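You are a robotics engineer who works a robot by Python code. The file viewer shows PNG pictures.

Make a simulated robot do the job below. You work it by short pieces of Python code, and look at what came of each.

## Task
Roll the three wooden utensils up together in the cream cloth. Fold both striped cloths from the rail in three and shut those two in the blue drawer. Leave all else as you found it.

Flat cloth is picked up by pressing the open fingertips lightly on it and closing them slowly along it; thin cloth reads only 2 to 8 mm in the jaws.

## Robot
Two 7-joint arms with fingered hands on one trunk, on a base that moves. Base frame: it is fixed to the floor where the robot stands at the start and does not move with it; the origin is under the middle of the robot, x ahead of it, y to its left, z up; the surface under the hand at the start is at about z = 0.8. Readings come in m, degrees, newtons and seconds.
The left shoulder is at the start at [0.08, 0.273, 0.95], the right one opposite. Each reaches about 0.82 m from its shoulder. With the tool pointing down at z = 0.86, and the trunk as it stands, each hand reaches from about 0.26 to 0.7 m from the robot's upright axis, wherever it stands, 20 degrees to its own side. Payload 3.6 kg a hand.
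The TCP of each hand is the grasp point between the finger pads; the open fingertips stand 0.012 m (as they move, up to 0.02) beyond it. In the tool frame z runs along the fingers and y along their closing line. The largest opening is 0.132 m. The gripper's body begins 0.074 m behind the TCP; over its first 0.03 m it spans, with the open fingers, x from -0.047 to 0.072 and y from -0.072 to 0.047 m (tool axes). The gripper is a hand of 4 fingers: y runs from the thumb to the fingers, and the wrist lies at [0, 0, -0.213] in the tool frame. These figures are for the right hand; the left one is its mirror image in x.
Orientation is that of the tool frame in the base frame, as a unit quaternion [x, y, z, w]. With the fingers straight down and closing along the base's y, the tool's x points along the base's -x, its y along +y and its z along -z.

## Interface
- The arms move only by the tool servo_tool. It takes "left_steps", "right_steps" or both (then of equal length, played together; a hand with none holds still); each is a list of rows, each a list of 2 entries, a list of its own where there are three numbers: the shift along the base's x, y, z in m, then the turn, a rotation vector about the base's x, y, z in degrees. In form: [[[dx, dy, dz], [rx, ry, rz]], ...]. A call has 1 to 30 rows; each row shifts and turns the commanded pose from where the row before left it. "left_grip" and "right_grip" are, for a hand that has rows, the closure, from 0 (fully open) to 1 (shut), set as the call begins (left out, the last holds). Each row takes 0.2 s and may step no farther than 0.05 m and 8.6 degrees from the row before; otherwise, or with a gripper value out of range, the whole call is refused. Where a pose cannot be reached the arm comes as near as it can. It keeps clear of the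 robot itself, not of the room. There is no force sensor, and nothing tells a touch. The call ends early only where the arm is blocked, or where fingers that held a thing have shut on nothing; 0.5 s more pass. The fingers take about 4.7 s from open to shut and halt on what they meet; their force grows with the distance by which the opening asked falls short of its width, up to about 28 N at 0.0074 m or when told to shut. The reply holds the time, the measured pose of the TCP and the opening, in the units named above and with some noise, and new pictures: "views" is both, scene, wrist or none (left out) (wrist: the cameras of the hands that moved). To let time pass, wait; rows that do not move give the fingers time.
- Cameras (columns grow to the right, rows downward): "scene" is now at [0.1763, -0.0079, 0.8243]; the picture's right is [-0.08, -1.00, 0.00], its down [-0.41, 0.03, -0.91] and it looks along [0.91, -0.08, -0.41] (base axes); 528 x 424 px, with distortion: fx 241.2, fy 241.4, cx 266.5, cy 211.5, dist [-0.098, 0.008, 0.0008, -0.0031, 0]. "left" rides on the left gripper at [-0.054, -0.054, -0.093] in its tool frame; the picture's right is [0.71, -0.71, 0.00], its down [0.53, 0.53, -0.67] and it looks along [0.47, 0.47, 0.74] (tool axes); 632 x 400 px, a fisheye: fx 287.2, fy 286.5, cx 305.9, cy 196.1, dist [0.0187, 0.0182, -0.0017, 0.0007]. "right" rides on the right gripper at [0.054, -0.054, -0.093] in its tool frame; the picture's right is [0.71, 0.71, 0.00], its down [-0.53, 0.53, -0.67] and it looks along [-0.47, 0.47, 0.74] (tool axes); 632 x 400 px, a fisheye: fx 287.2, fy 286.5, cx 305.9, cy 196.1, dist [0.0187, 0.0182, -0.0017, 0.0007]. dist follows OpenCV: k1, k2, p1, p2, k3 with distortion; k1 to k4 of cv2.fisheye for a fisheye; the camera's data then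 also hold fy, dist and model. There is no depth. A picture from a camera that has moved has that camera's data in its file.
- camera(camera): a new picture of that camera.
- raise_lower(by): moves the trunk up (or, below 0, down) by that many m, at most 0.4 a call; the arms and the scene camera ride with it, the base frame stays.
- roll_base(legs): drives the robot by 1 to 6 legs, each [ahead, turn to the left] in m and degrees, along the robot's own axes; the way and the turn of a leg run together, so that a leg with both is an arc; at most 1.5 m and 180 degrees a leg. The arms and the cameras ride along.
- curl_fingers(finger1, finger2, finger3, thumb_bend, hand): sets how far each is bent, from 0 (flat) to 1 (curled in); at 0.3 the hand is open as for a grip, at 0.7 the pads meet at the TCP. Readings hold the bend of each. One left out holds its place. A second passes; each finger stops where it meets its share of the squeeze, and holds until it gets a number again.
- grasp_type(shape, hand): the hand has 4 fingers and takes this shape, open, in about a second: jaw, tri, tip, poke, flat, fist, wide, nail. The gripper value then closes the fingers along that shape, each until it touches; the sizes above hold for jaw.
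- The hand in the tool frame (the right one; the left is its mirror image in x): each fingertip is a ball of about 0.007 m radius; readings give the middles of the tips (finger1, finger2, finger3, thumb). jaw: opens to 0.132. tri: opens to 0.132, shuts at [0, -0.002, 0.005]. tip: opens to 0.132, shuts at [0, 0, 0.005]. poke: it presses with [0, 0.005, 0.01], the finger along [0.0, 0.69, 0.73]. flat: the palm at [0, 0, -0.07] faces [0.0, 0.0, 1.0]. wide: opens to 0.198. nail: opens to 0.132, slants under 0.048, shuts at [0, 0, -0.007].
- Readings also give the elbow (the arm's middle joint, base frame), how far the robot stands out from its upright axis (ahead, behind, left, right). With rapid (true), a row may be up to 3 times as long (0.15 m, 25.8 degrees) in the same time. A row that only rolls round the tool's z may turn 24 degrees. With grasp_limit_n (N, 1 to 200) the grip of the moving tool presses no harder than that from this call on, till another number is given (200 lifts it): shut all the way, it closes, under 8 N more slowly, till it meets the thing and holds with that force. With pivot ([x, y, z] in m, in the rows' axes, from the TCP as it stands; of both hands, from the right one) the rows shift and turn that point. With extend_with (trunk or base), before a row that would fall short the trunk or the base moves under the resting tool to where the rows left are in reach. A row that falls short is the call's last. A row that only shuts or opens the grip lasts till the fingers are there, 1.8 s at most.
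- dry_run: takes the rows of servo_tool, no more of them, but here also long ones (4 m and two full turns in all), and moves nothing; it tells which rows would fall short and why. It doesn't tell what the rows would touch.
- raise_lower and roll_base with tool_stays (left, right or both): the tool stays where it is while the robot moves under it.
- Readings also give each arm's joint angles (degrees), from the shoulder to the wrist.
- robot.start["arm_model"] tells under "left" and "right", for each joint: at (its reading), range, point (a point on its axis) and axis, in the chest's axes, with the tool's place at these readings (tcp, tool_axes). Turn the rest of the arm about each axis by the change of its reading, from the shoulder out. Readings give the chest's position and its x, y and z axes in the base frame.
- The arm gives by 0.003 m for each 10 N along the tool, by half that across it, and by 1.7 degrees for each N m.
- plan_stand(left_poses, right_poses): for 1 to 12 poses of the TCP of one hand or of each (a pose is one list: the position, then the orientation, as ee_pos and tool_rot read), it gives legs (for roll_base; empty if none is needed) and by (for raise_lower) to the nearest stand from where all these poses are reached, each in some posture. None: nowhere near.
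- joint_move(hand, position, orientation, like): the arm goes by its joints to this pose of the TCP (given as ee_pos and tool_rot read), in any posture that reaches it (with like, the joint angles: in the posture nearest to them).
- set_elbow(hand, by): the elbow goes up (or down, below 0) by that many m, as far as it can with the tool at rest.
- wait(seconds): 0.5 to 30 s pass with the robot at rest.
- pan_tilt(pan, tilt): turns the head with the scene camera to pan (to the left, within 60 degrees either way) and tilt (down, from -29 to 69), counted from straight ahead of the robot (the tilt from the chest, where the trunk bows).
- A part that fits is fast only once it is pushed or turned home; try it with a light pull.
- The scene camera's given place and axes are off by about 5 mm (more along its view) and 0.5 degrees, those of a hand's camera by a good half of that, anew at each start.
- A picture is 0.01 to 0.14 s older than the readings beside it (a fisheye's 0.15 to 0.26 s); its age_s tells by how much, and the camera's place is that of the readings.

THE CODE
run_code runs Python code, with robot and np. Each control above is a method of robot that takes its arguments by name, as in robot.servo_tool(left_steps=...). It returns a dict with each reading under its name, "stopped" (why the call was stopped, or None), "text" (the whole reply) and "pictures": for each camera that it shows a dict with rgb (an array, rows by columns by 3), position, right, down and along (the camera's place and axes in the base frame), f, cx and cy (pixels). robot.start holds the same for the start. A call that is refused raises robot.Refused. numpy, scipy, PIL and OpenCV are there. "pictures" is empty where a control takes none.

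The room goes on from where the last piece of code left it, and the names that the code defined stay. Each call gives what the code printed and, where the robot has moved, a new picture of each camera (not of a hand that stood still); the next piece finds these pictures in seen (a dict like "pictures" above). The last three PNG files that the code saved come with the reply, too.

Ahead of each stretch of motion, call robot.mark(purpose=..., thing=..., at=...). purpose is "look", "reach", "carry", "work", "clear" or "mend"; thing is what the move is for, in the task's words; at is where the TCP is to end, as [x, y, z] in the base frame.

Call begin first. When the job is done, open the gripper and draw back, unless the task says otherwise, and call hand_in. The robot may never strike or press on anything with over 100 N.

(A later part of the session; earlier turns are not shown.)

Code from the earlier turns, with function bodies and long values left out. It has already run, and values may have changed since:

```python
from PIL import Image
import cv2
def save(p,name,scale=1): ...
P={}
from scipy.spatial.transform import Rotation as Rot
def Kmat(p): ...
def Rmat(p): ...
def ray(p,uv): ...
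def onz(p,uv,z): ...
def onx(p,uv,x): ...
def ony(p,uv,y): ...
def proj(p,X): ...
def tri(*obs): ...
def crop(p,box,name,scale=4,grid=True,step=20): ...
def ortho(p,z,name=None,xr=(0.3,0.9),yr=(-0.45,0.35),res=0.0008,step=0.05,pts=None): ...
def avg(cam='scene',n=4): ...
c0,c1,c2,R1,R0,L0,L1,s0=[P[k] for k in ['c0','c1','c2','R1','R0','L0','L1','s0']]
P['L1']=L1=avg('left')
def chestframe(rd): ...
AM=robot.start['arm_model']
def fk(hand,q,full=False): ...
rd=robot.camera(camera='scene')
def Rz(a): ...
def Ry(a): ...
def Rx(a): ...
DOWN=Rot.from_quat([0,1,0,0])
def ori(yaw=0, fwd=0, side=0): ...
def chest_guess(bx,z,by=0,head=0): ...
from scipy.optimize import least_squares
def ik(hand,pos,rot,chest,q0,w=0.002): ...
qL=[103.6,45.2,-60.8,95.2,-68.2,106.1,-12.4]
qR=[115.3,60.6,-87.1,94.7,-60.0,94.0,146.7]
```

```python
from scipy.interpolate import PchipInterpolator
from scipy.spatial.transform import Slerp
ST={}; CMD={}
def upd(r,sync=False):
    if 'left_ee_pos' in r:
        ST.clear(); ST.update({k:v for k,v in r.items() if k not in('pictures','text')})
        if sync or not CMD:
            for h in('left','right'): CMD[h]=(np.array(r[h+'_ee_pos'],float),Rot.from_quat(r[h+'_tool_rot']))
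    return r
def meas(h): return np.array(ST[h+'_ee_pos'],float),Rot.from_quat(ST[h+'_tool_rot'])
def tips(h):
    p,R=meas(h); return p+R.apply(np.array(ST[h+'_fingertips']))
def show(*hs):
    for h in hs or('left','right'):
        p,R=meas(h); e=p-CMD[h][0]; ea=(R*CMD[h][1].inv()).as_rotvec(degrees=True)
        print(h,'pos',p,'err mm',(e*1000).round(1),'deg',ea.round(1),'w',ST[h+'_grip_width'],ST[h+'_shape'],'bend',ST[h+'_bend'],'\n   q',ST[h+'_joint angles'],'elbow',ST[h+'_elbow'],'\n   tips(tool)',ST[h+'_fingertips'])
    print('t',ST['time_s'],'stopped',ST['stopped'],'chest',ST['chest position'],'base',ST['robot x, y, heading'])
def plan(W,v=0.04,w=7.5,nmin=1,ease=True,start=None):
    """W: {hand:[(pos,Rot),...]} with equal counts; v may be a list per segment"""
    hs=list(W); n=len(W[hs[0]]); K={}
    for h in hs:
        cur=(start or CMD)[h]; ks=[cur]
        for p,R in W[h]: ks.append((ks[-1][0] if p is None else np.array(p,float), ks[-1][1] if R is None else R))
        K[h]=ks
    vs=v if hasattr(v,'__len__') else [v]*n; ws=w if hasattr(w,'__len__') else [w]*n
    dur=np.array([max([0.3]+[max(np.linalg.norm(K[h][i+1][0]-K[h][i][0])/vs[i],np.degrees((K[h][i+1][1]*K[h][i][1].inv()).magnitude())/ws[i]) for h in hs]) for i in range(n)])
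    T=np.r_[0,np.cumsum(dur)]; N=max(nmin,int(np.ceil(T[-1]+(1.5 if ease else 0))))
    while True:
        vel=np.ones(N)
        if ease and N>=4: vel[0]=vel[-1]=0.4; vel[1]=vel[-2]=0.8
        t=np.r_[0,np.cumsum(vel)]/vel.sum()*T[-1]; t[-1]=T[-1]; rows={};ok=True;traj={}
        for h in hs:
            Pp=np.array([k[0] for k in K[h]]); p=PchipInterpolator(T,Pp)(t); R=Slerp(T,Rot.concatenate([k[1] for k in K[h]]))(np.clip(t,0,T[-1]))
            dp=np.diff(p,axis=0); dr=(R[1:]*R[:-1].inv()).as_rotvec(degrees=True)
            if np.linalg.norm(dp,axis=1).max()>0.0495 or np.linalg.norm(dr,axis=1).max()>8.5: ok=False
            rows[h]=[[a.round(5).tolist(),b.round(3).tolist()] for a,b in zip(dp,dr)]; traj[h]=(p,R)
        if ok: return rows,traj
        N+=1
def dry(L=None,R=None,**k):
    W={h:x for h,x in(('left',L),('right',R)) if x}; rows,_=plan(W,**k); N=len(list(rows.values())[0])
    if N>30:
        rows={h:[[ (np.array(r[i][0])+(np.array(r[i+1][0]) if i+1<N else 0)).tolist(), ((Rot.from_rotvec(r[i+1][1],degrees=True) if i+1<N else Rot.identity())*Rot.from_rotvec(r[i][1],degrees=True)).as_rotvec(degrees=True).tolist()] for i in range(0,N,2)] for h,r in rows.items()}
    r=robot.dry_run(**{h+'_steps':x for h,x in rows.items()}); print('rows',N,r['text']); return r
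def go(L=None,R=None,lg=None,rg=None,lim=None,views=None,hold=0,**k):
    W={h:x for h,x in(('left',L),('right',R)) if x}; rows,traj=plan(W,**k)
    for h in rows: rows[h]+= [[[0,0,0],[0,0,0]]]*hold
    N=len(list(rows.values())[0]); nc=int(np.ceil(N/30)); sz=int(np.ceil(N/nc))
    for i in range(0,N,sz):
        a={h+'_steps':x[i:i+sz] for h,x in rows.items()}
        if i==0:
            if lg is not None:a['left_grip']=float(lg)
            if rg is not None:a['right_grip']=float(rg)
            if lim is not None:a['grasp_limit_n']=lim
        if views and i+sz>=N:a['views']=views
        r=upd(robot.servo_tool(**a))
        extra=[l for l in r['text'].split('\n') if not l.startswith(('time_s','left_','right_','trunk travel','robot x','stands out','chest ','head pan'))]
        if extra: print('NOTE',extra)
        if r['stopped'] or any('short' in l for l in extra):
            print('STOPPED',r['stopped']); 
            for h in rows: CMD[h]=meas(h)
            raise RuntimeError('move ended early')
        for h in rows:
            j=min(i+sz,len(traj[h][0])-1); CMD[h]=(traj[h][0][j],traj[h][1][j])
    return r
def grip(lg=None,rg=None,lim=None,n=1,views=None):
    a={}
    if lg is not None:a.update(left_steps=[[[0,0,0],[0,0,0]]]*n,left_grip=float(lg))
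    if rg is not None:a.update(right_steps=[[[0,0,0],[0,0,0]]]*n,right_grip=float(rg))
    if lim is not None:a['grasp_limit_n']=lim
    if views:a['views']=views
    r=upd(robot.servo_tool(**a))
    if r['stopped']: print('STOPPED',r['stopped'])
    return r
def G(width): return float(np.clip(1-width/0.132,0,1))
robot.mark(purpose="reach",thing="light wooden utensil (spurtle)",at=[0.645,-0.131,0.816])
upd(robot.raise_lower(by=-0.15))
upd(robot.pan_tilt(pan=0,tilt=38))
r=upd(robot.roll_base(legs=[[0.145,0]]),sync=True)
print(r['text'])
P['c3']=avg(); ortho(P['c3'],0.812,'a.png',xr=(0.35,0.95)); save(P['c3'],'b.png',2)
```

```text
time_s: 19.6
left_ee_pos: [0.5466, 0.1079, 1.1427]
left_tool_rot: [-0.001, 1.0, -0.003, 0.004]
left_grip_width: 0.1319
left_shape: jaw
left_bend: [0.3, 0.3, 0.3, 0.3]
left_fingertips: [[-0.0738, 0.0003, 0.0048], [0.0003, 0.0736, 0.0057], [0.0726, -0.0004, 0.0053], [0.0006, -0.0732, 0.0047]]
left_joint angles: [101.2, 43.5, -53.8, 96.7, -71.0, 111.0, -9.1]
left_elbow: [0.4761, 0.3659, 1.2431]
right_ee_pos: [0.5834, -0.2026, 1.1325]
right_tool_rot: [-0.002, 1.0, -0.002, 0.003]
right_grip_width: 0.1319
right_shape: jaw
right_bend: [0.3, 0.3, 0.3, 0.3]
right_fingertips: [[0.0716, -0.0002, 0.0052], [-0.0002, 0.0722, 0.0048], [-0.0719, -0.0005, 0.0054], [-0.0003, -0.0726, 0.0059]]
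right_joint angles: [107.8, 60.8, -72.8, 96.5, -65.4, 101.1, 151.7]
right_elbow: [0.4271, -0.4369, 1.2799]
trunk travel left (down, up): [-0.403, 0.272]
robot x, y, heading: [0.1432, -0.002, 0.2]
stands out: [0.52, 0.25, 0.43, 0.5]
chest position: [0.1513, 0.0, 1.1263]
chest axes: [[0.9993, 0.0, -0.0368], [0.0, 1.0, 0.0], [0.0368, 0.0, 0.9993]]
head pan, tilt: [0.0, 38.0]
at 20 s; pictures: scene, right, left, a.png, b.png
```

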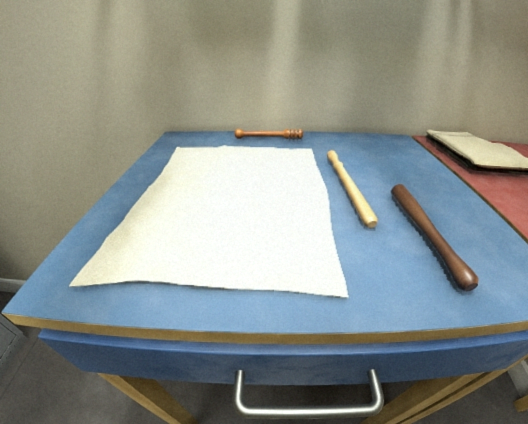

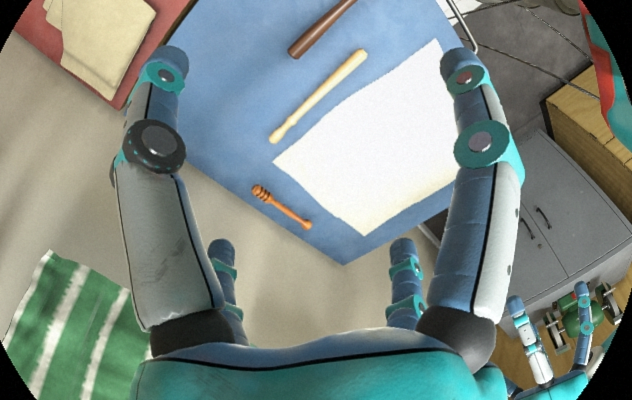

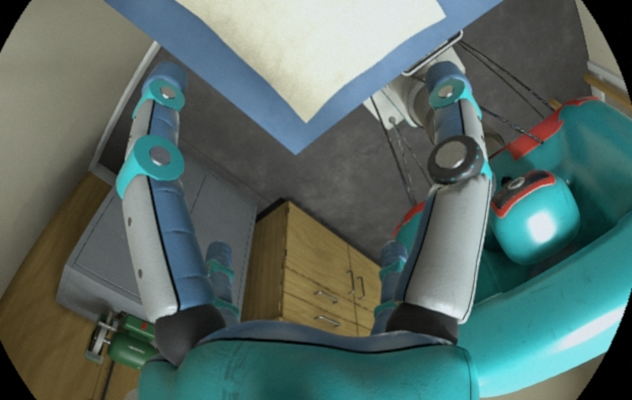

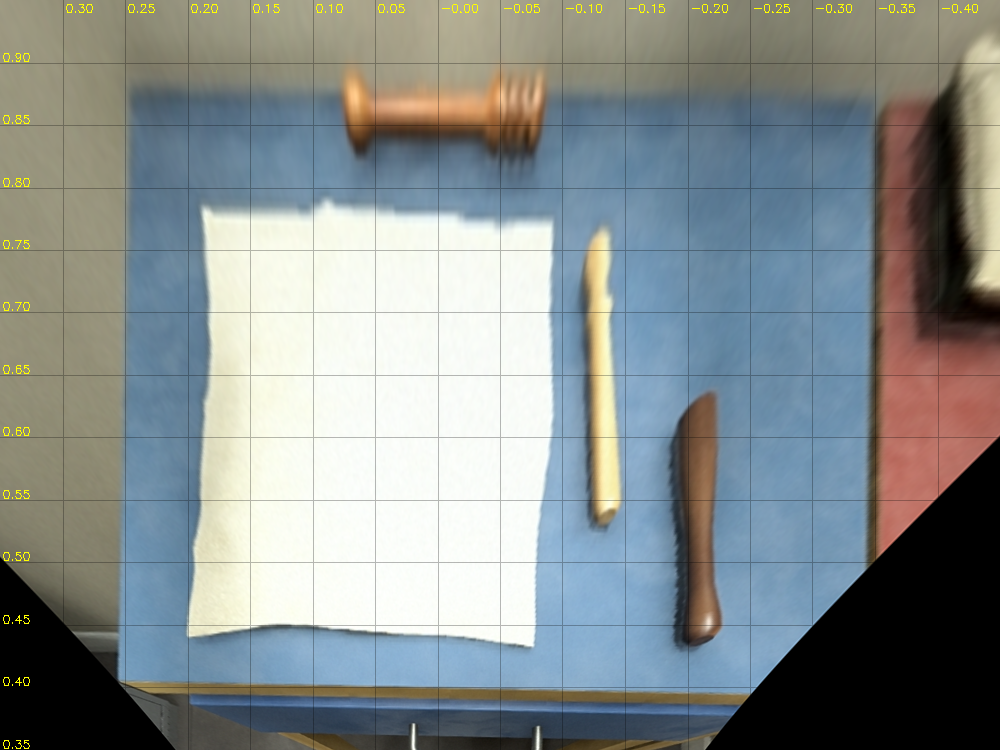

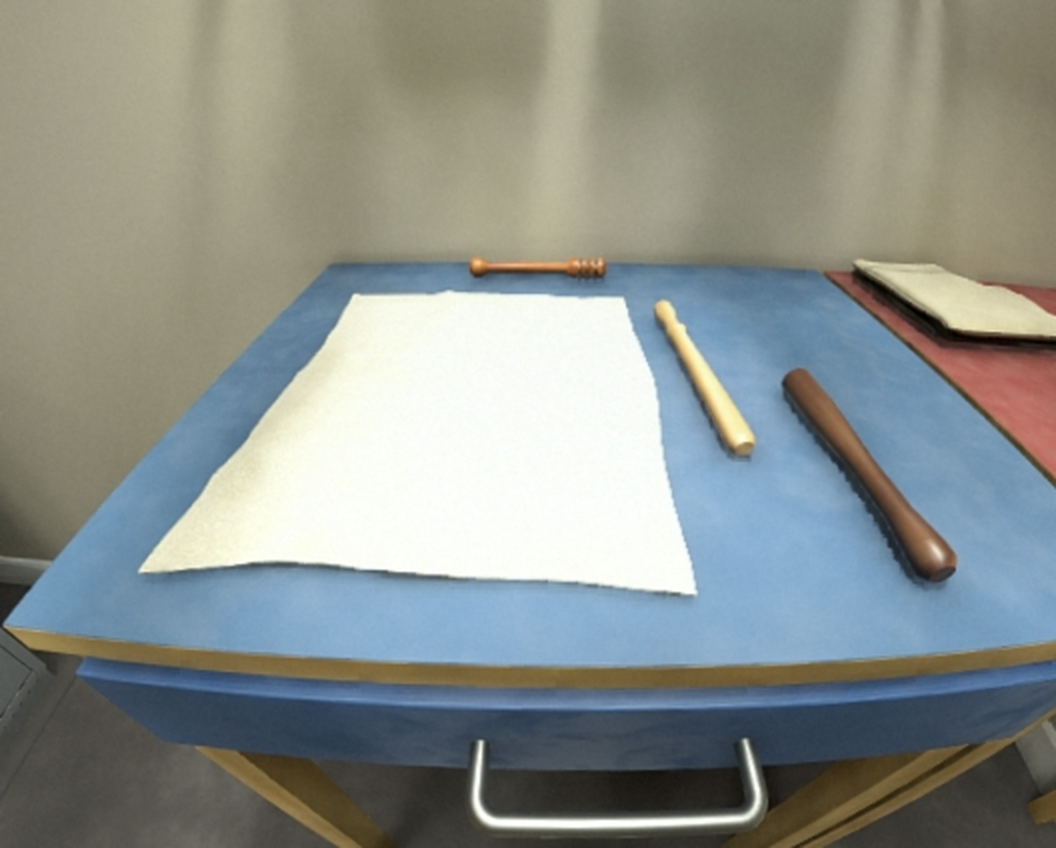

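```python
P['R2']=seen['right'];P['L2']=seen['left']
dry(R=[((0.645,-0.131,0.87),ori(137.6)),((0.645,-0.131,0.816),None),((0.645,-0.131,0.87),None),((0.565,0.054,0.87),ori(43)),((0.565,0.054,0.82),None)])
for f in (35,45,55):
    dry(R=[((0.7,-0.03,0.9),ori(45,f)),((0.849,-0.01,0.817),None)])
    dry(L=[((0.7,0.03,0.9),ori(135,f)),((0.849,-0.01,0.817),None)])
r=robot.plan_stand(right_poses=[[0.849,-0.01,0.817]+ori(45,30).as_quat().tolist()]); print(r['text'])
```

```text
rows 37 every row is in reach
right fingertips at the last pose, as now bent (base frame): [[0.512, 0.005, 0.816], [0.516, 0.107, 0.816], [0.617, 0.103, 0.816], [0.614, 0.001, 0.816]]
rows 14 right hand would fall short: row 14 (row 14: the arm is stretched; short by 0.016 m and 0.0 degrees; the last pose is in reach with the trunk moved by -0.05 m; with extend_with the robot looks for a place from which the rows are in reach)
right fingertips at the last pose, as now bent (base frame): [[0.81, -0.061, 0.785], [0.81, 0.041, 0.785], [0.893, 0.041, 0.843], [0.894, -0.062, 0.843]]
rows 25 left hand would fall short: row 24, 25 (row 24: the arm is stretched; short by 0.008 m and 0.0 degrees; the last pose is in reach with the trunk moved by -0.1 m; with extend_with the robot looks for a place from which the rows are in reach)
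left fingertips at the last pose, as now bent (base frame): [[0.81, 0.042, 0.784], [0.809, -0.062, 0.784], [0.894, -0.062, 0.844], [0.894, 0.042, 0.844]]
rows 15 every row is in reach
right fingertips at the last pose, as now bent (base frame): [[0.816, -0.061, 0.778], [0.816, 0.041, 0.778], [0.888, 0.041, 0.85], [0.889, -0.062, 0.851]]
rows 25 left hand would fall short: row 25 (row 25: the arm is stretched; short by 0.008 m and 0.0 degrees; the last pose is in reach with the trunk moved by -0.05 m; with extend_with the robot looks for a place from which the rows are in reach)
left fingertips at the last pose, as now bent (base frame): [[0.816, 0.042, 0.778], [0.816, -0.062, 0.778], [0.889, -0.062, 0.851], [0.889, 0.041, 0.851]]
rows 16 every row is in reach
right fingertips at the last pose, as now bent (base frame): [[0.823, -0.061, 0.773], [0.824, 0.041, 0.773], [0.882, 0.041, 0.857], [0.882, -0.062, 0.857]]
rows 25 every row is in reach
left fingertips at the last pose, as now bent (base frame): [[0.823, 0.042, 0.773], [0.823, -0.062, 0.773], [0.882, -0.062, 0.858], [0.882, 0.042, 0.857]]
legs: [[0.0, 30.0]]
by: -0.1
at 20 s; pictures: scene
```

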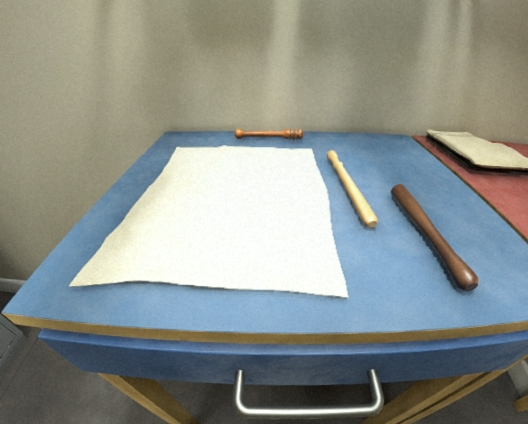

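```python
robot.mark(purpose="reach",thing="light wooden utensil (spurtle)",at=[0.645,-0.131,0.816])
r=go(L=[((0.54,0.22,1.06),ori(65)),((0.55,0.30,0.94),ori(125))],R=[((0.62,-0.16,1.0),ori(70)),((0.645,-0.131,0.865),ori(137.6))],rg=G(0.058),w=8)
show()
P['R3']=avg('right');P['c4']=avg()
ortho(P['R3'],0.809,'a.png',xr=(0.5,0.8),yr=(-0.25,-0.02),res=0.0004,step=0.02,pts=tips('right')); save(P['R3'],'b.png',2)
```

```text
NOTE ["left joints allow a turn about the tool's z of: [260.0, -80.0]", "right joints allow a turn about the tool's z of: [170.0, -180.0]"]
left pos [0.5497 0.3    0.9411] err mm [-0.3  0.   1.1] deg [-0.2  0.1 -0. ] w 0.1319 jaw bend [0.3, 0.3, 0.3, 0.3] 
   q [86.2, 77.6, -82.2, 118.2, -81.9, 79.0, 92.5] elbow [0.3731, 0.525, 1.2058] 
   tips(tool) [[-0.0738, 0.0003, 0.0048], [0.0003, 0.0736, 0.0057], [0.0726, -0.0004, 0.0053], [0.0006, -0.0732, 0.0047]]
right pos [ 0.6444 -0.1308  0.8662] err mm [-0.6  0.2  1.2] deg [ 0.1  0.1 -0.1] w 0.0588 jaw bend [0.53, 0.53, 0.53, 0.52] 
   q [81.6, 38.7, -77.8, 85.8, -92.5, 82.0, 15.5] elbow [0.4889, -0.373, 1.1219] 
   tips(tool) [[0.0352, 0.0003, 0.005], [-0.0002, 0.0354, 0.0057], [-0.0354, 0.0001, 0.0053], [-0.0004, -0.0357, 0.0047]]
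t 24.5 stopped None chest [0.1518, 0.0, 1.1263] base [0.1429, -0.002, 0.2]
at 25 s; pictures: scene, right, left, a.png, b.png
```

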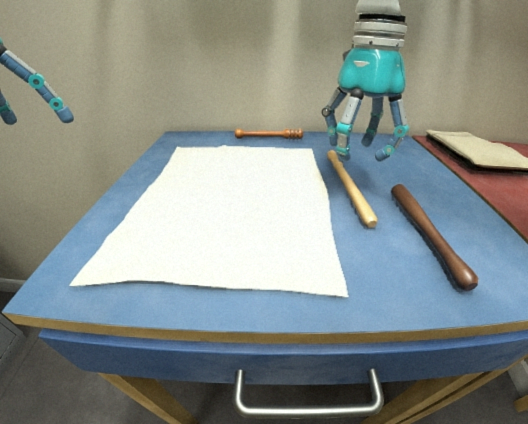

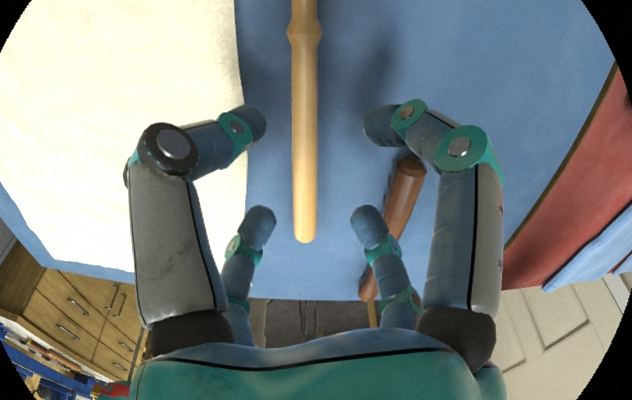

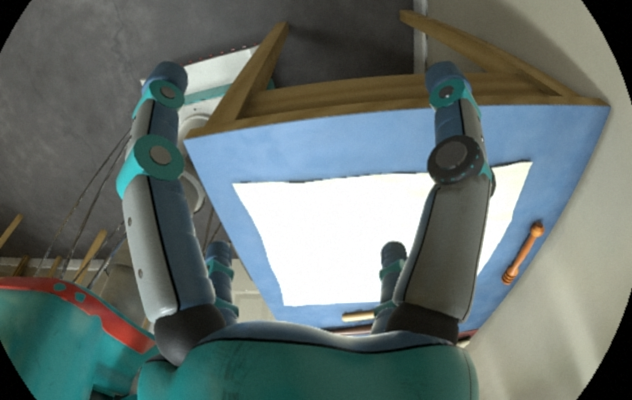

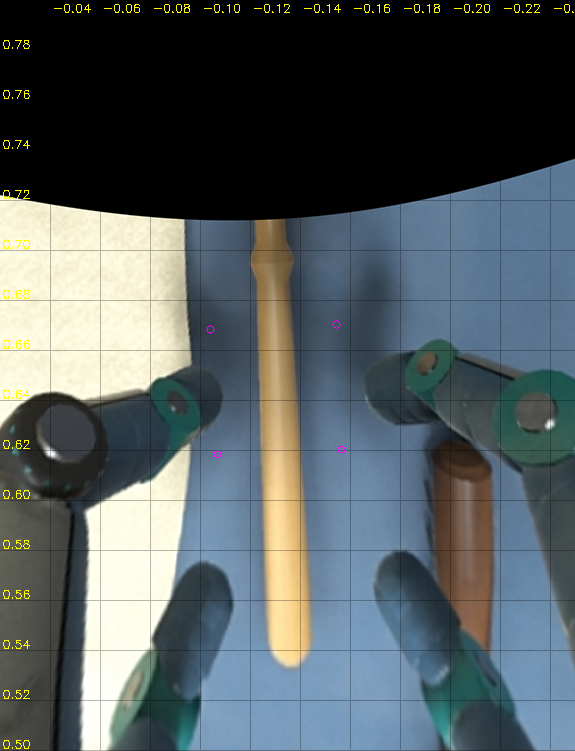

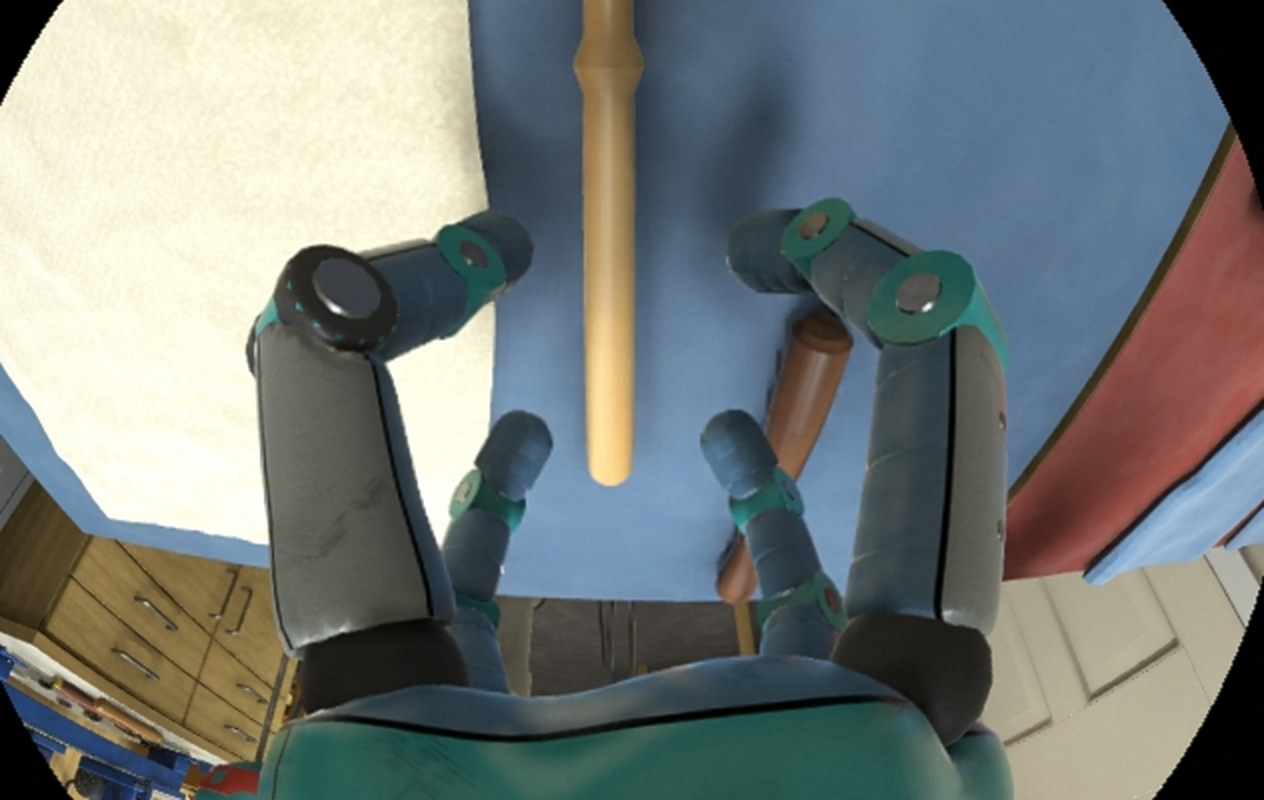

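```python
def overlay(p,X,box,name,scale=4,rad=0.007):
    c=crop(p,box,None,scale)
    for x in np.array(X).reshape(-1,3):
        d=x-np.array(p['position']); d/=np.linalg.norm(d); a=np.cross(d,[0.3,0.5,0.8]); a/=np.linalg.norm(a); b=np.cross(d,a)
        ring=np.array([x+rad*(np.cos(t)*a+np.sin(t)*b) for t in np.linspace(0,2*np.pi,30)])
        uv=proj(p,ring)
        if np.isnan(uv).any(): continue
        cv2.polylines(c,[np.round((uv-np.array(box[:2])+.5)*scale).astype(np.int32)],True,(255,0,255),1)
    if name: Image.fromarray(c).save(name)
    return c
P['L3']=avg('left'); SS={'3':dict(ST)}
overlay(P['R3'],tips('right'),(200,80,430,270),'a.png',5)
overlay(P['L3'],tips('left'),(120,40,500,290),'b.png',3.5)
overlay(P['c4'],np.r_[tips('right'),tips('left')],(300,90,430,190),'c.png',8)
```

```text
at 25 s; pictures: a.png, b.png, c.png
```

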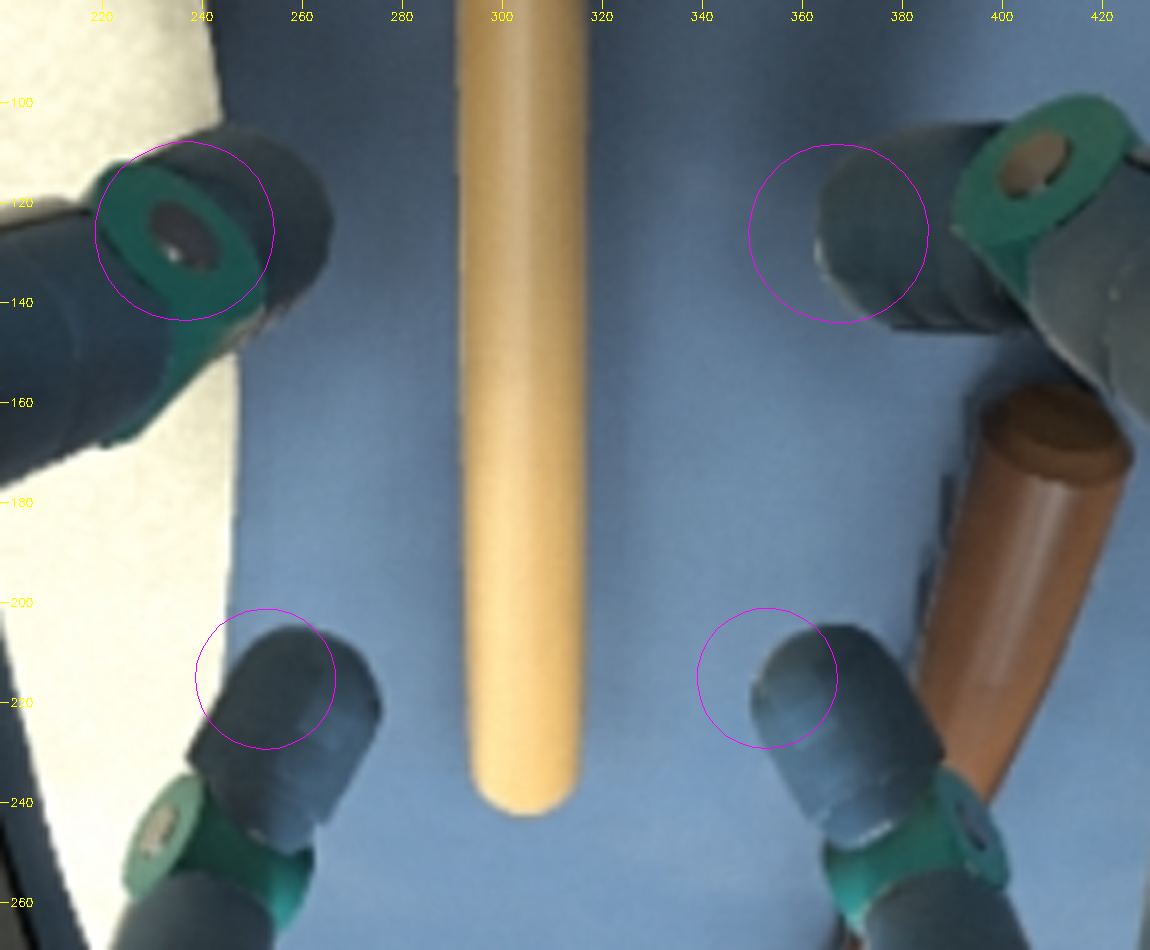

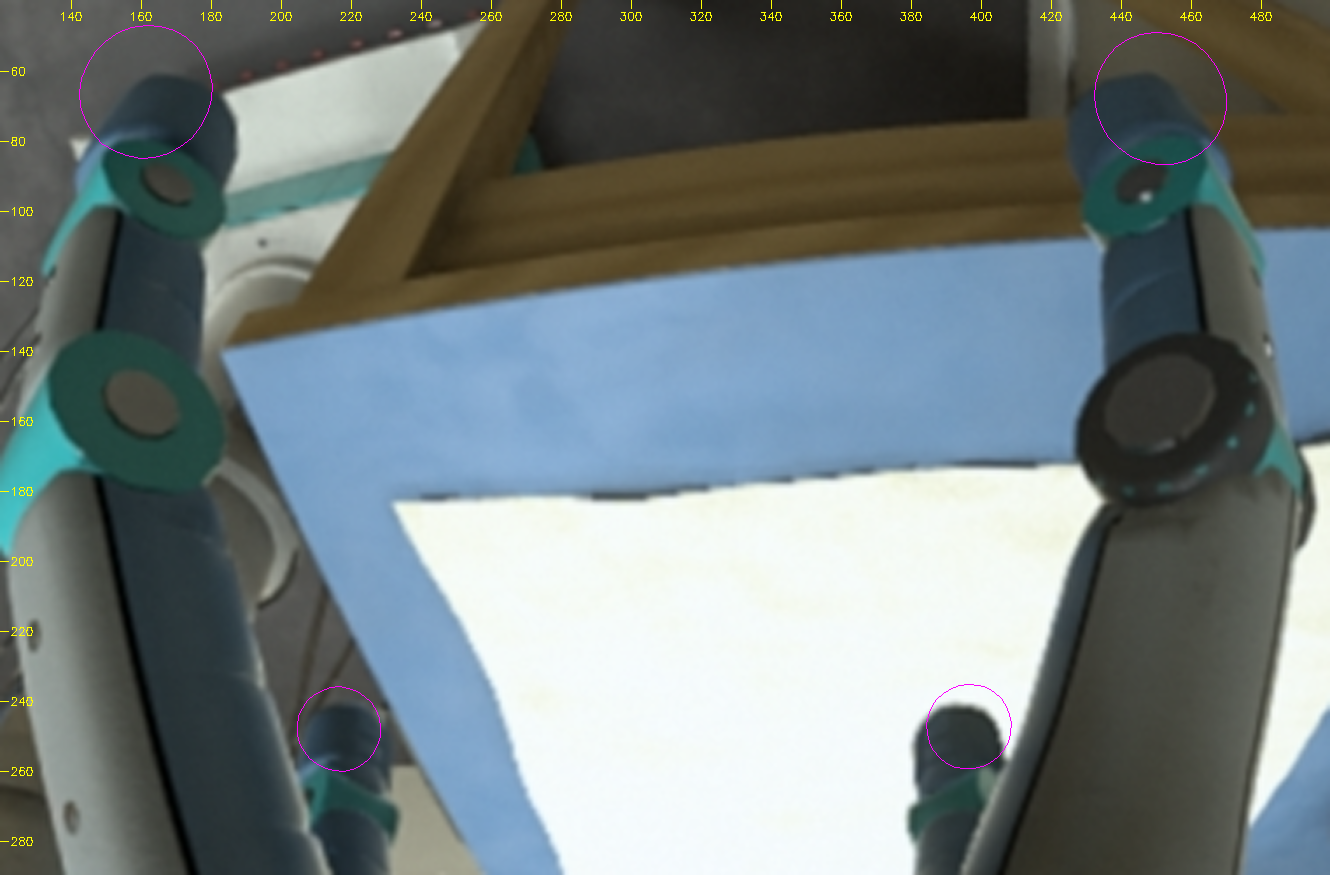

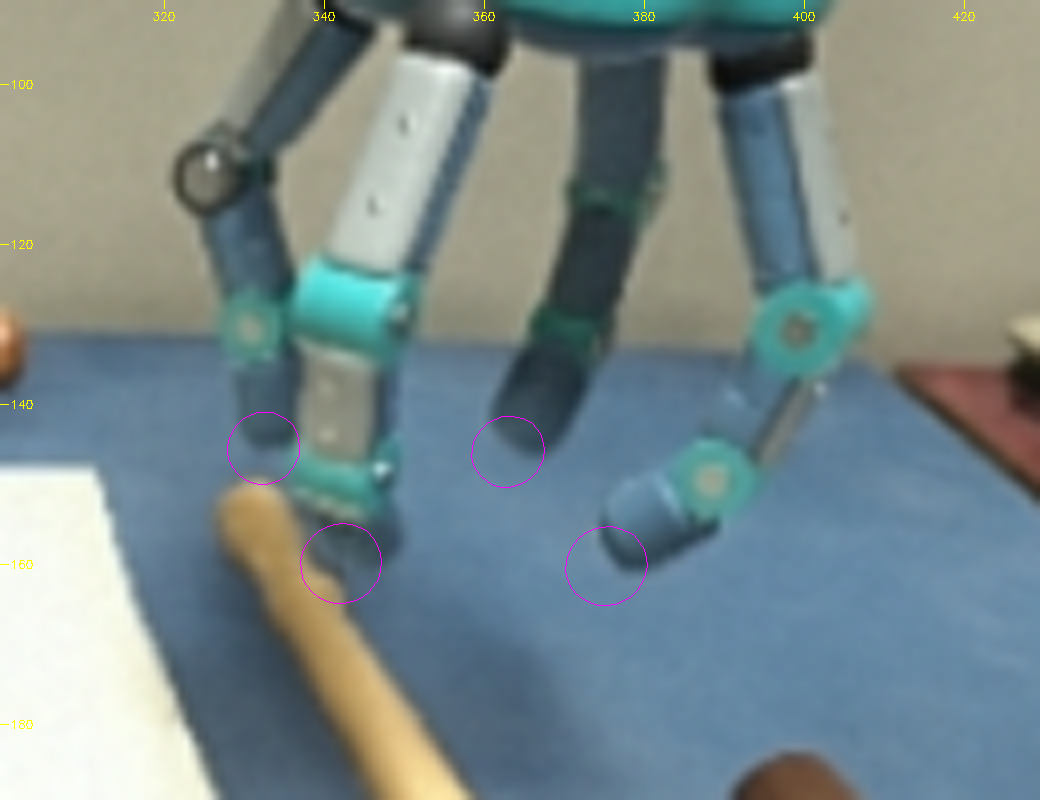

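```python
CAL={'right':np.zeros(6),'left':np.zeros(6),'scene':np.zeros(6)}
def corr(p,c):
    q=dict(p); R=Rmat(p); q['position']=np.array(p['position'])+R.T@c[:3]
    Rn=Rot.from_rotvec(np.radians(c[3:])).as_matrix().T@R
    q['right'],q['down'],q['along']=Rn; return q
def tipsof(st,h): return np.array(st[h+'_ee_pos'])+Rot.from_quat(st[h+'_tool_rot']).apply(np.array(st[h+'_fingertips']))
def fitcam(obs):
    def f(c):
        e=[]
        for p,X,uv in obs:
            pr=proj(corr(p,c),X); uv=np.array(uv)
            for u in uv: 
                i=np.argmin(np.linalg.norm(proj(p,X)-u,axis=1)); e+=list((pr[i]-u)/1.5)
        return np.r_[e,c[:3]/0.003,c[3:]/0.3]
    s=least_squares(f,np.zeros(6),x_scale=[.001]*3+[.1]*3); print(s.x,(f(s.x)[:-6]*1.5).round(1)); return s.x
CAL['right']=fitcam([(P['R3'],tipsof(SS['3'],'right'),[(247.5,123),(382,125),(261.5,219),(364.5,218.5)]),(P['R0'],tipsof(robot.start,'right'),[(168,64),(459,66),(221,250.5),(403,250)])])
CAL['left']=fitcam([(P['L3'],tipsof(SS['3'],'left'),[(169,79),(443.5,79),(218.5,253),(393.5,253)])])
def cam(name,n=3): return corr(avg(name,n),CAL[name])
R3=corr(P['R3'],CAL['right']); R2=corr(P['R2'],CAL['right']); R0c=corr(R0,CAL['right']); R1c=corr(R1,CAL['right']); L3=corr(P['L3'],CAL['left']);L2=corr(P['L2'],CAL['left']);L0c=corr(L0,CAL['left'])
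print('spurtle axis',onz(R3,[(304.5,34),(304.5,140),(304.7,232)],0.809))
print('collar', tri((R3,(304.3,34)),(R2,(287,124))), 'near end',tri((R3,(304.7,238)),(R2,(362.5,51.5)),(R1c,(295.5,81.5))))
print('cream FL',tri((L3,(232,183)),(L2,(307,122)),(L0c,(197,128))))
print('table FL',tri((L3,(183,140)),(L2,(295,154)),(L0c,(197,181))))
ortho(R3,0.809,'a.png',xr=(0.4,0.72),yr=(-0.27,-0.02),res=0.0004,step=0.02,pts=tips('right'))
ortho(R2,0.811,'b.png',xr=(0.45,0.92),yr=(-0.27,0.22),res=0.0006,step=0.05,pts=tips('right'))
```

```text
[-0.0042 -0.0003  0.0053  0.1381  0.0269  0.286 ] [-4.1  0.7 -1.5 -0.7 -2.5 -1.4 -1.4 -1.7  3.2  0.4  2.7  2.   1.8 -0.2  2.2  0.3]
[ 0.0001 -0.0023 -0.0054  0.3923 -0.0306  0.0393] [-2.1 -0.1  1.4  1.5  0.7 -1.2 -0.1 -1.9]
spurtle axis [[ 0.6923 -0.1254  0.809 ]
 [ 0.6307 -0.128   0.809 ]
 [ 0.5491 -0.1315  0.809 ]]
collar (array([ 0.6978, -0.1298,  0.8267]), [0.0052, 0.0052]) near end (array([ 0.5435, -0.1351,  0.809 ]), [0.0035, 0.0014, 0.0022])
cream FL (array([0.4504, 0.2054, 0.8011]), [0.0017, 0.0034, 0.0031])
table FL (array([0.416 , 0.2666, 0.7967]), [0.0011, 0.0019, 0.0027])
at 25 s; pictures: a.png, b.png
```

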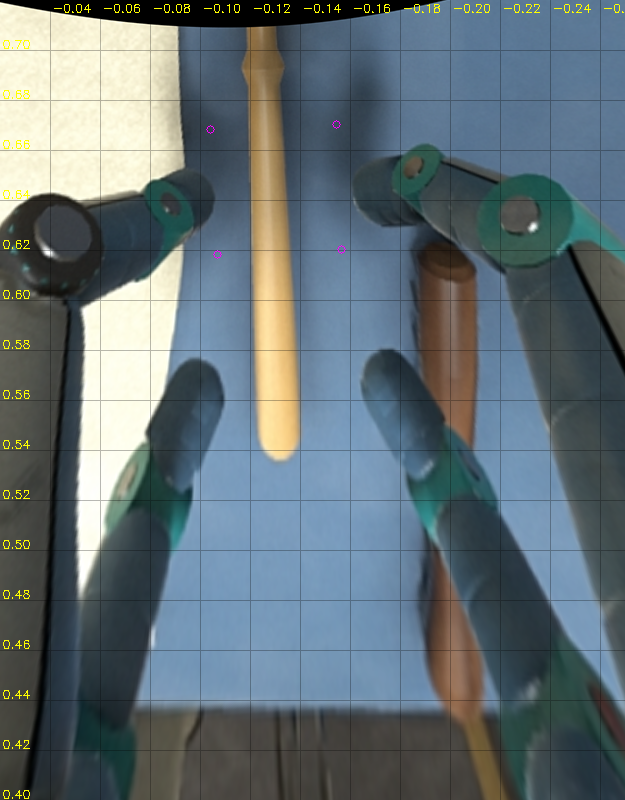

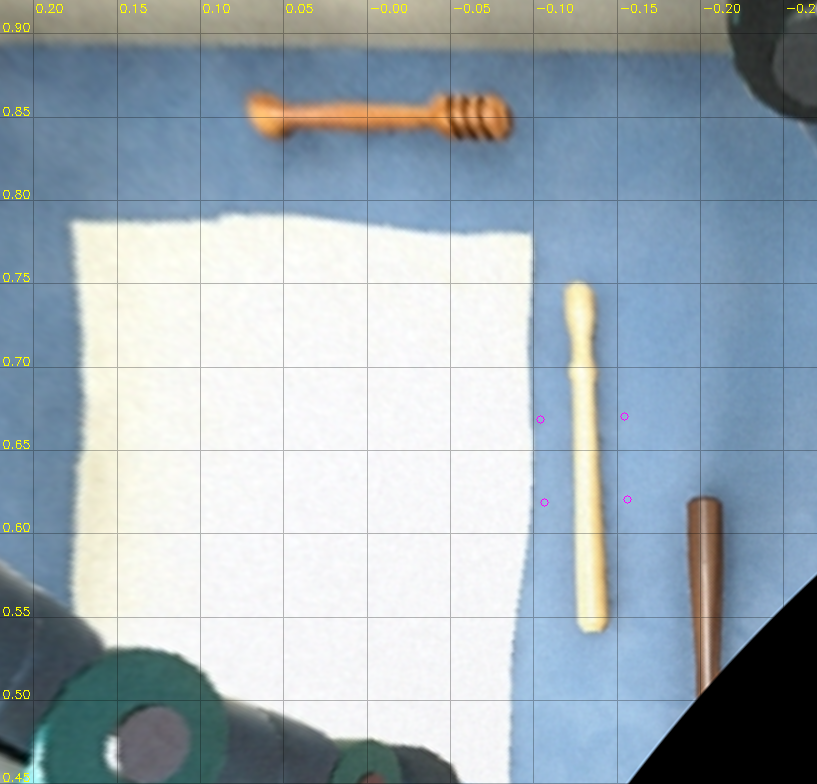

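```python
CAL['right'][2]=0.003; CAL['left'][2]=-0.004
go(R=[((0.645,-0.1278,0.835),ori(137.5)),((0.645,-0.1278,0.8135),None)],rg=G(0.05),v=[0.02,0.01])
show('right')
grip(rg=1,lim=8)
show('right')
```

```text
NOTE ["right joints allow a turn about the tool's z of: [160.0, -180.0]"]
right pos [ 0.6439 -0.1279  0.8148] err mm [-1.1 -0.1  1.3] deg [0.1 0.1 0.2] w 0.0504 jaw bend [0.55, 0.55, 0.55, 0.55] 
   q [77.5, 35.7, -80.2, 82.6, -96.3, 77.7, 14.8] elbow [0.4879, -0.3641, 1.093] 
   tips(tool) [[0.0305, 0.0, 0.0051], [-0.0002, 0.0306, 0.0046], [-0.0311, -0.0005, 0.0052], [-0.0001, -0.0304, 0.0048]]
t 26.0 stopped None chest [0.1518, 0.0, 1.1263] base [0.1429, -0.002, 0.2]
right pos [ 0.644  -0.1279  0.8151] err mm [-1.  -0.1  1.6] deg [0.1 0.1 0.2] w 0.0246 jaw bend [0.63, 0.63, 0.64, 0.63] 
   q [77.6, 35.7, -80.2, 82.6, -96.3, 77.7, 14.8] elbow [0.4878, -0.3651, 1.0939] 
   tips(tool) [[0.0181, 0.001, 0.0056], [-0.0003, 0.0175, 0.0053], [-0.0188, 0.0007, 0.0038], [-0.0001, -0.0172, 0.0043]]
t 28.1 stopped None chest [0.1517, 0.0, 1.1263] base [0.1429, -0.002, 0.2]
at 28 s; pictures: scene, right
```

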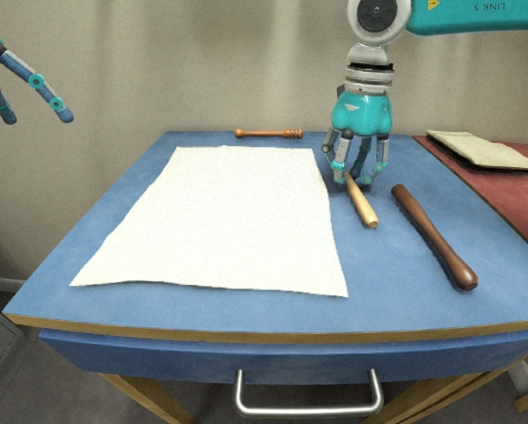

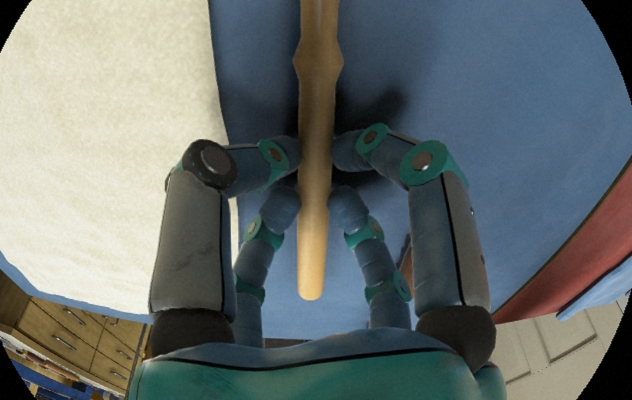

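```python
robot.mark(purpose="carry",thing="light wooden utensil (spurtle)",at=[0.555,0.058,0.8165])
go(R=[((0.643,-0.124,0.85),ori(134)),((0.60,-0.03,0.875),ori(88)),((0.556,0.056,0.85),ori(45)),((0.555,0.058,0.8165),ori(43))],v=[0.02,0.04,0.04,0.012])
show('right')
p=cam('right'); ortho(p,0.812,'a.png',xr=(0.42,0.68),yr=(-0.1,0.22),res=0.0004,step=0.02,pts=tips('right'))
```

```text
NOTE ["right joints allow a turn about the tool's z of: [40.0, -300.0]"]
right pos [0.5534 0.058  0.8179] err mm [-1.6 -0.   1.4] deg [-0.1 -0.  -0.2] w 0.0244 jaw bend [0.63, 0.63, 0.64, 0.63] 
   q [83.3, 9.8, -80.8, 77.3, -99.1, 81.0, 131.1] elbow [0.493, -0.2212, 1.0821] 
   tips(tool) [[0.0181, 0.001, 0.0056], [-0.0003, 0.0175, 0.0053], [-0.0188, 0.0007, 0.0038], [-0.0001, -0.0167, 0.0047]]
t 32.4 stopped None chest [0.1517, 0.0001, 1.1263] base [0.1429, -0.002, 0.2]
at 32 s; pictures: scene, right, a.png
```

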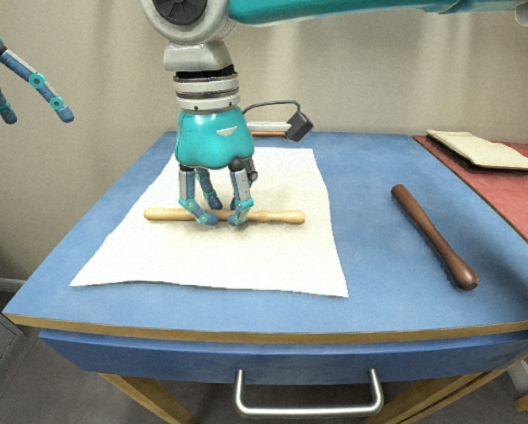

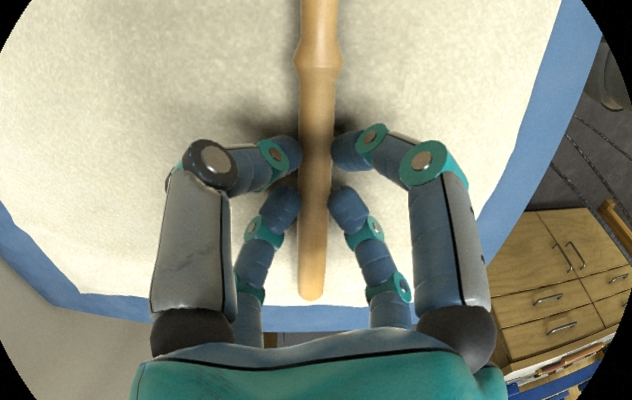

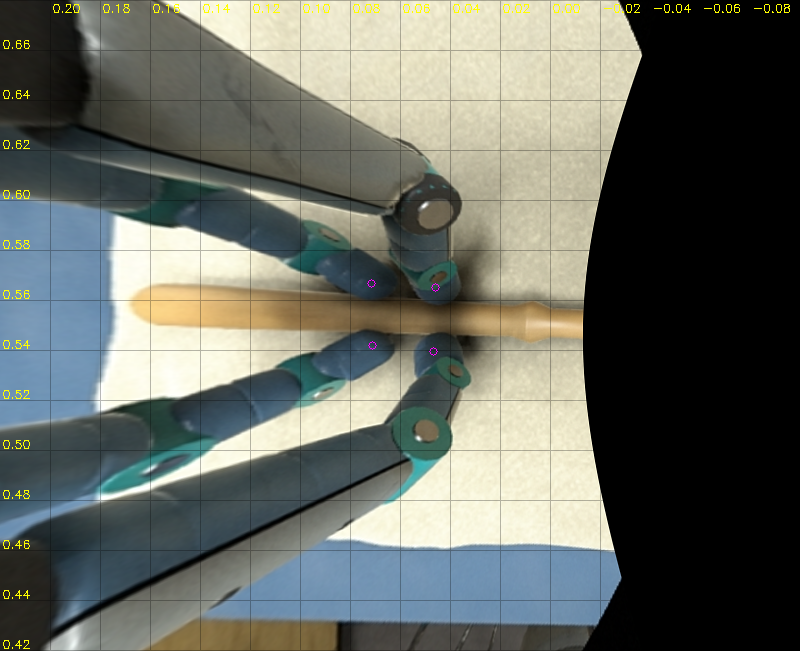

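```python
robot.mark(purpose="clear",thing="light wooden utensil (spurtle)",at=[0.555,0.058,0.85])
CMD['right']=(meas('right')[0],CMD['right'][1])
go(R=[((0.5534,0.058,0.8162),None)],rg=G(0.052),nmin=4,hold=2)
robot.mark(purpose="reach",thing="dark wooden utensil (muddler)",at=[0.53,-0.2025,0.815])
go(R=[((0.553,0.056,0.85),ori(44)),((0.545,-0.07,0.885),ori(90)),((0.53,-0.2025,0.862),ori(137))],v=[0.02,0.04,0.04])
show('right')
p=cam('right'); ortho(p,0.812,'a.png',xr=(0.40,0.64),yr=(-0.3,-0.1),res=0.0003,step=0.02,pts=tips('right'))
s=cam('scene'); ortho(s,0.812,'b.png',xr=(0.4,0.85),yr=(-0.3,0.27),res=0.0006)
```

```text
NOTE ["right joints allow a turn about the tool's z of: [40.0, -300.0]"]
NOTE ["right joints allow a turn about the tool's z of: [140.0, -200.0]"]
right pos [ 0.5307 -0.2024  0.8619] err mm [ 0.7  0.1 -0.1] deg [ 0.1 -0.  -0.1] w 0.0538 jaw bend [0.54, 0.54, 0.54, 0.54] 
   q [76.6, 58.7, -79.5, 119.6, -96.3, 78.8, 30.1] elbow [0.438, -0.471, 1.1349] 
   tips(tool) [[0.031, 0.0002, 0.0047], [0.0002, 0.0328, 0.0047], [-0.033, 0.0, 0.0052], [0.0004, -0.0327, 0.0053]]
t 38.1 stopped None chest [0.1517, -0.0, 1.1256] base [0.1429, -0.002, 0.2]
at 38 s; pictures: scene, right, a.png, b.png
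```

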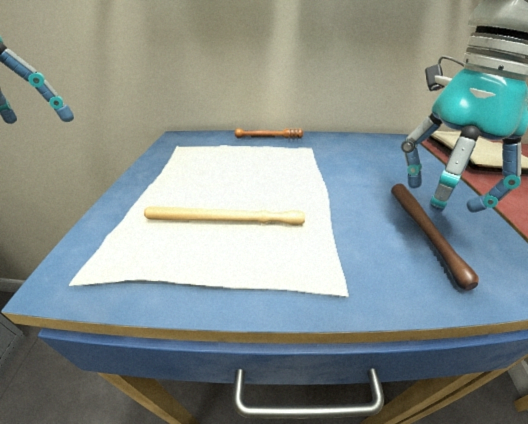

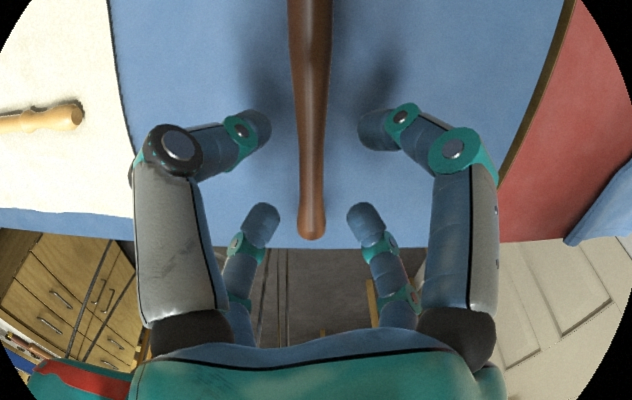

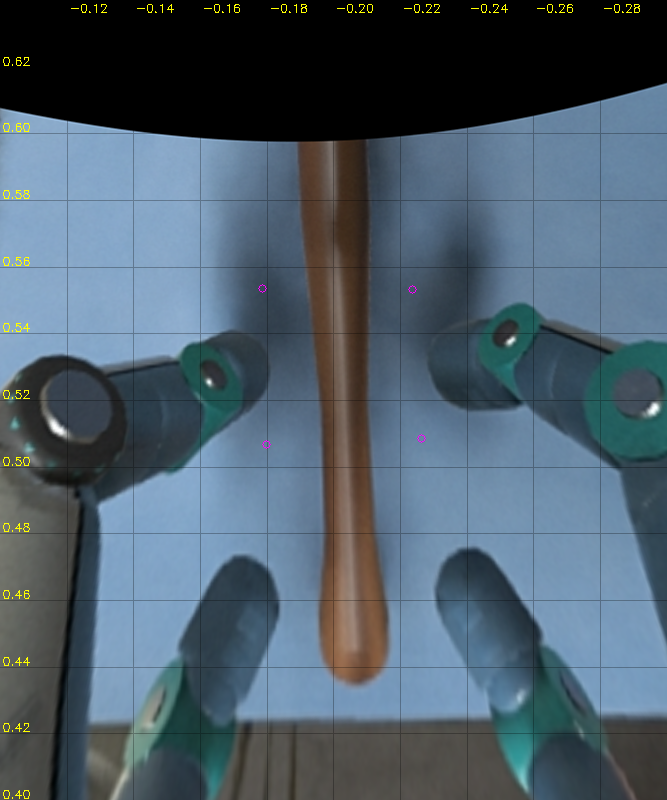

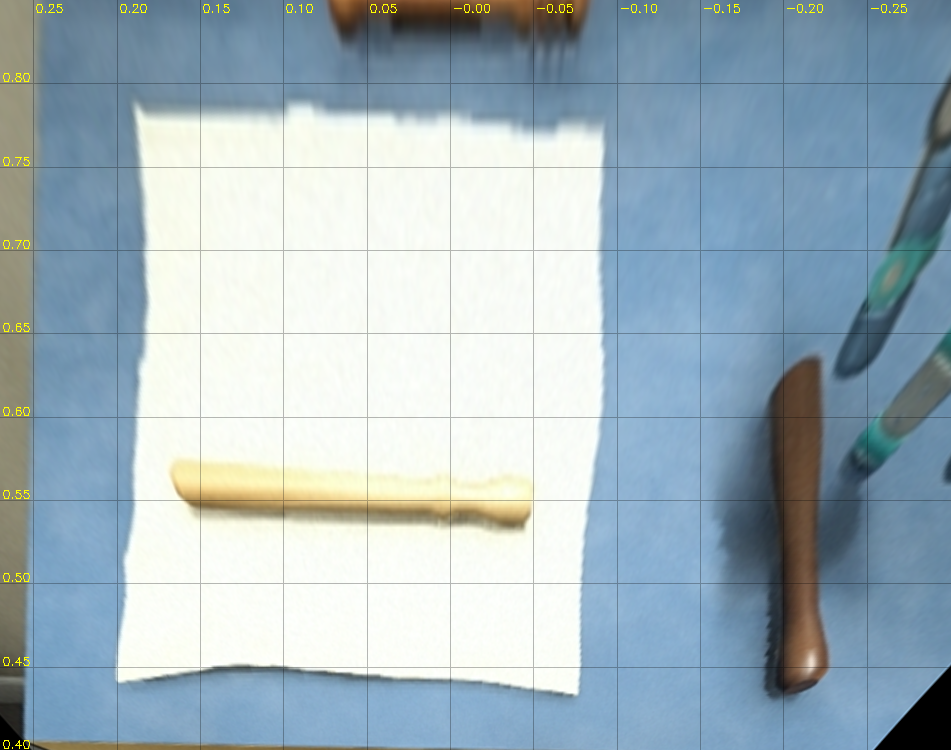

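```python
go(R=[((0.531,-0.2027,0.835),ori(137.2)),((0.531,-0.2027,0.815),None)],v=[0.02,0.01])
grip(rg=1,lim=8); show('right')
if 0.018<ST['right_grip_width']<0.035:
    robot.mark(purpose="carry",thing="dark wooden utensil (muddler)",at=[0.585,0.058,0.818])
    go(R=[((0.532,-0.198,0.85),ori(134)),((0.56,-0.07,0.88),ori(88)),((0.586,0.056,0.855),ori(44.5)),((0.586,0.058,0.838),ori(42.7))],v=[0.02,0.04,0.04,0.012])
    show('right')
    p=cam('right'); ortho(p,0.812,'a.png',xr=(0.46,0.68),yr=(-0.04,0.22),res=0.0004,step=0.02,pts=tips('right'))
```

```text
NOTE ["right joints allow a turn about the tool's z of: [160.0, -200.0]"]
right pos [ 0.5318 -0.2027  0.8163] err mm [0.8 0.  1.3] deg [0.  0.1 0.1] w 0.0333 jaw bend [0.62, 0.62, 0.61, 0.6] 
   q [72.1, 56.0, -82.3, 116.6, -102.0, 75.7, 29.3] elbow [0.4391, -0.4669, 1.1079] 
   tips(tool) [[0.0215, 0.0003, 0.0047], [0.0006, 0.0196, 0.0041], [-0.0217, 0.0004, 0.0046], [0.0003, -0.0207, 0.0039]]
t 41.1 stopped None chest [0.1517, 0.0001, 1.1256] base [0.1429, -0.002, 0.2]
NOTE ["right joints allow a turn about the tool's z of: [100.0, -240.0]", 'stopped in row 8 (right hand): the held thing left the tool; the commanded pose is now the measured one']
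STOPPED stopped in row 8 (right hand): the held thing left the tool; the commanded pose is now the measured one
Traceback (most recent call last):
  File "code19", line 5, in <module>
    go(R=[((0.532,-0.198,0.85),ori(134)),((0.56,-0.07,0.88),ori(88)),((0.586,0.056,0.855),ori(44.5)),((0.586,0.058,0.838),ori(42.7))],v=[0.02,0.04,0.04,0.012])
    ~~^^^^^^^^^^^^^^^^^^^^^^^^^^^^^^^^^^^^^^^^^^^^^^^^^^^^^^^^^^^^^^^^^^^^^^^^^^^^^^^^^^^^^^^^^^^^^^^^^^^^^^^^^^^^^^^^^^^^^^^^^^^^^^^^^^^^^^^^^^^^^^^^^^^^^^^^^
  File "code11", line 61, in go
    raise RuntimeError('move ended early')
RuntimeError: move ended early
at 43 s; pictures: scene, right
```

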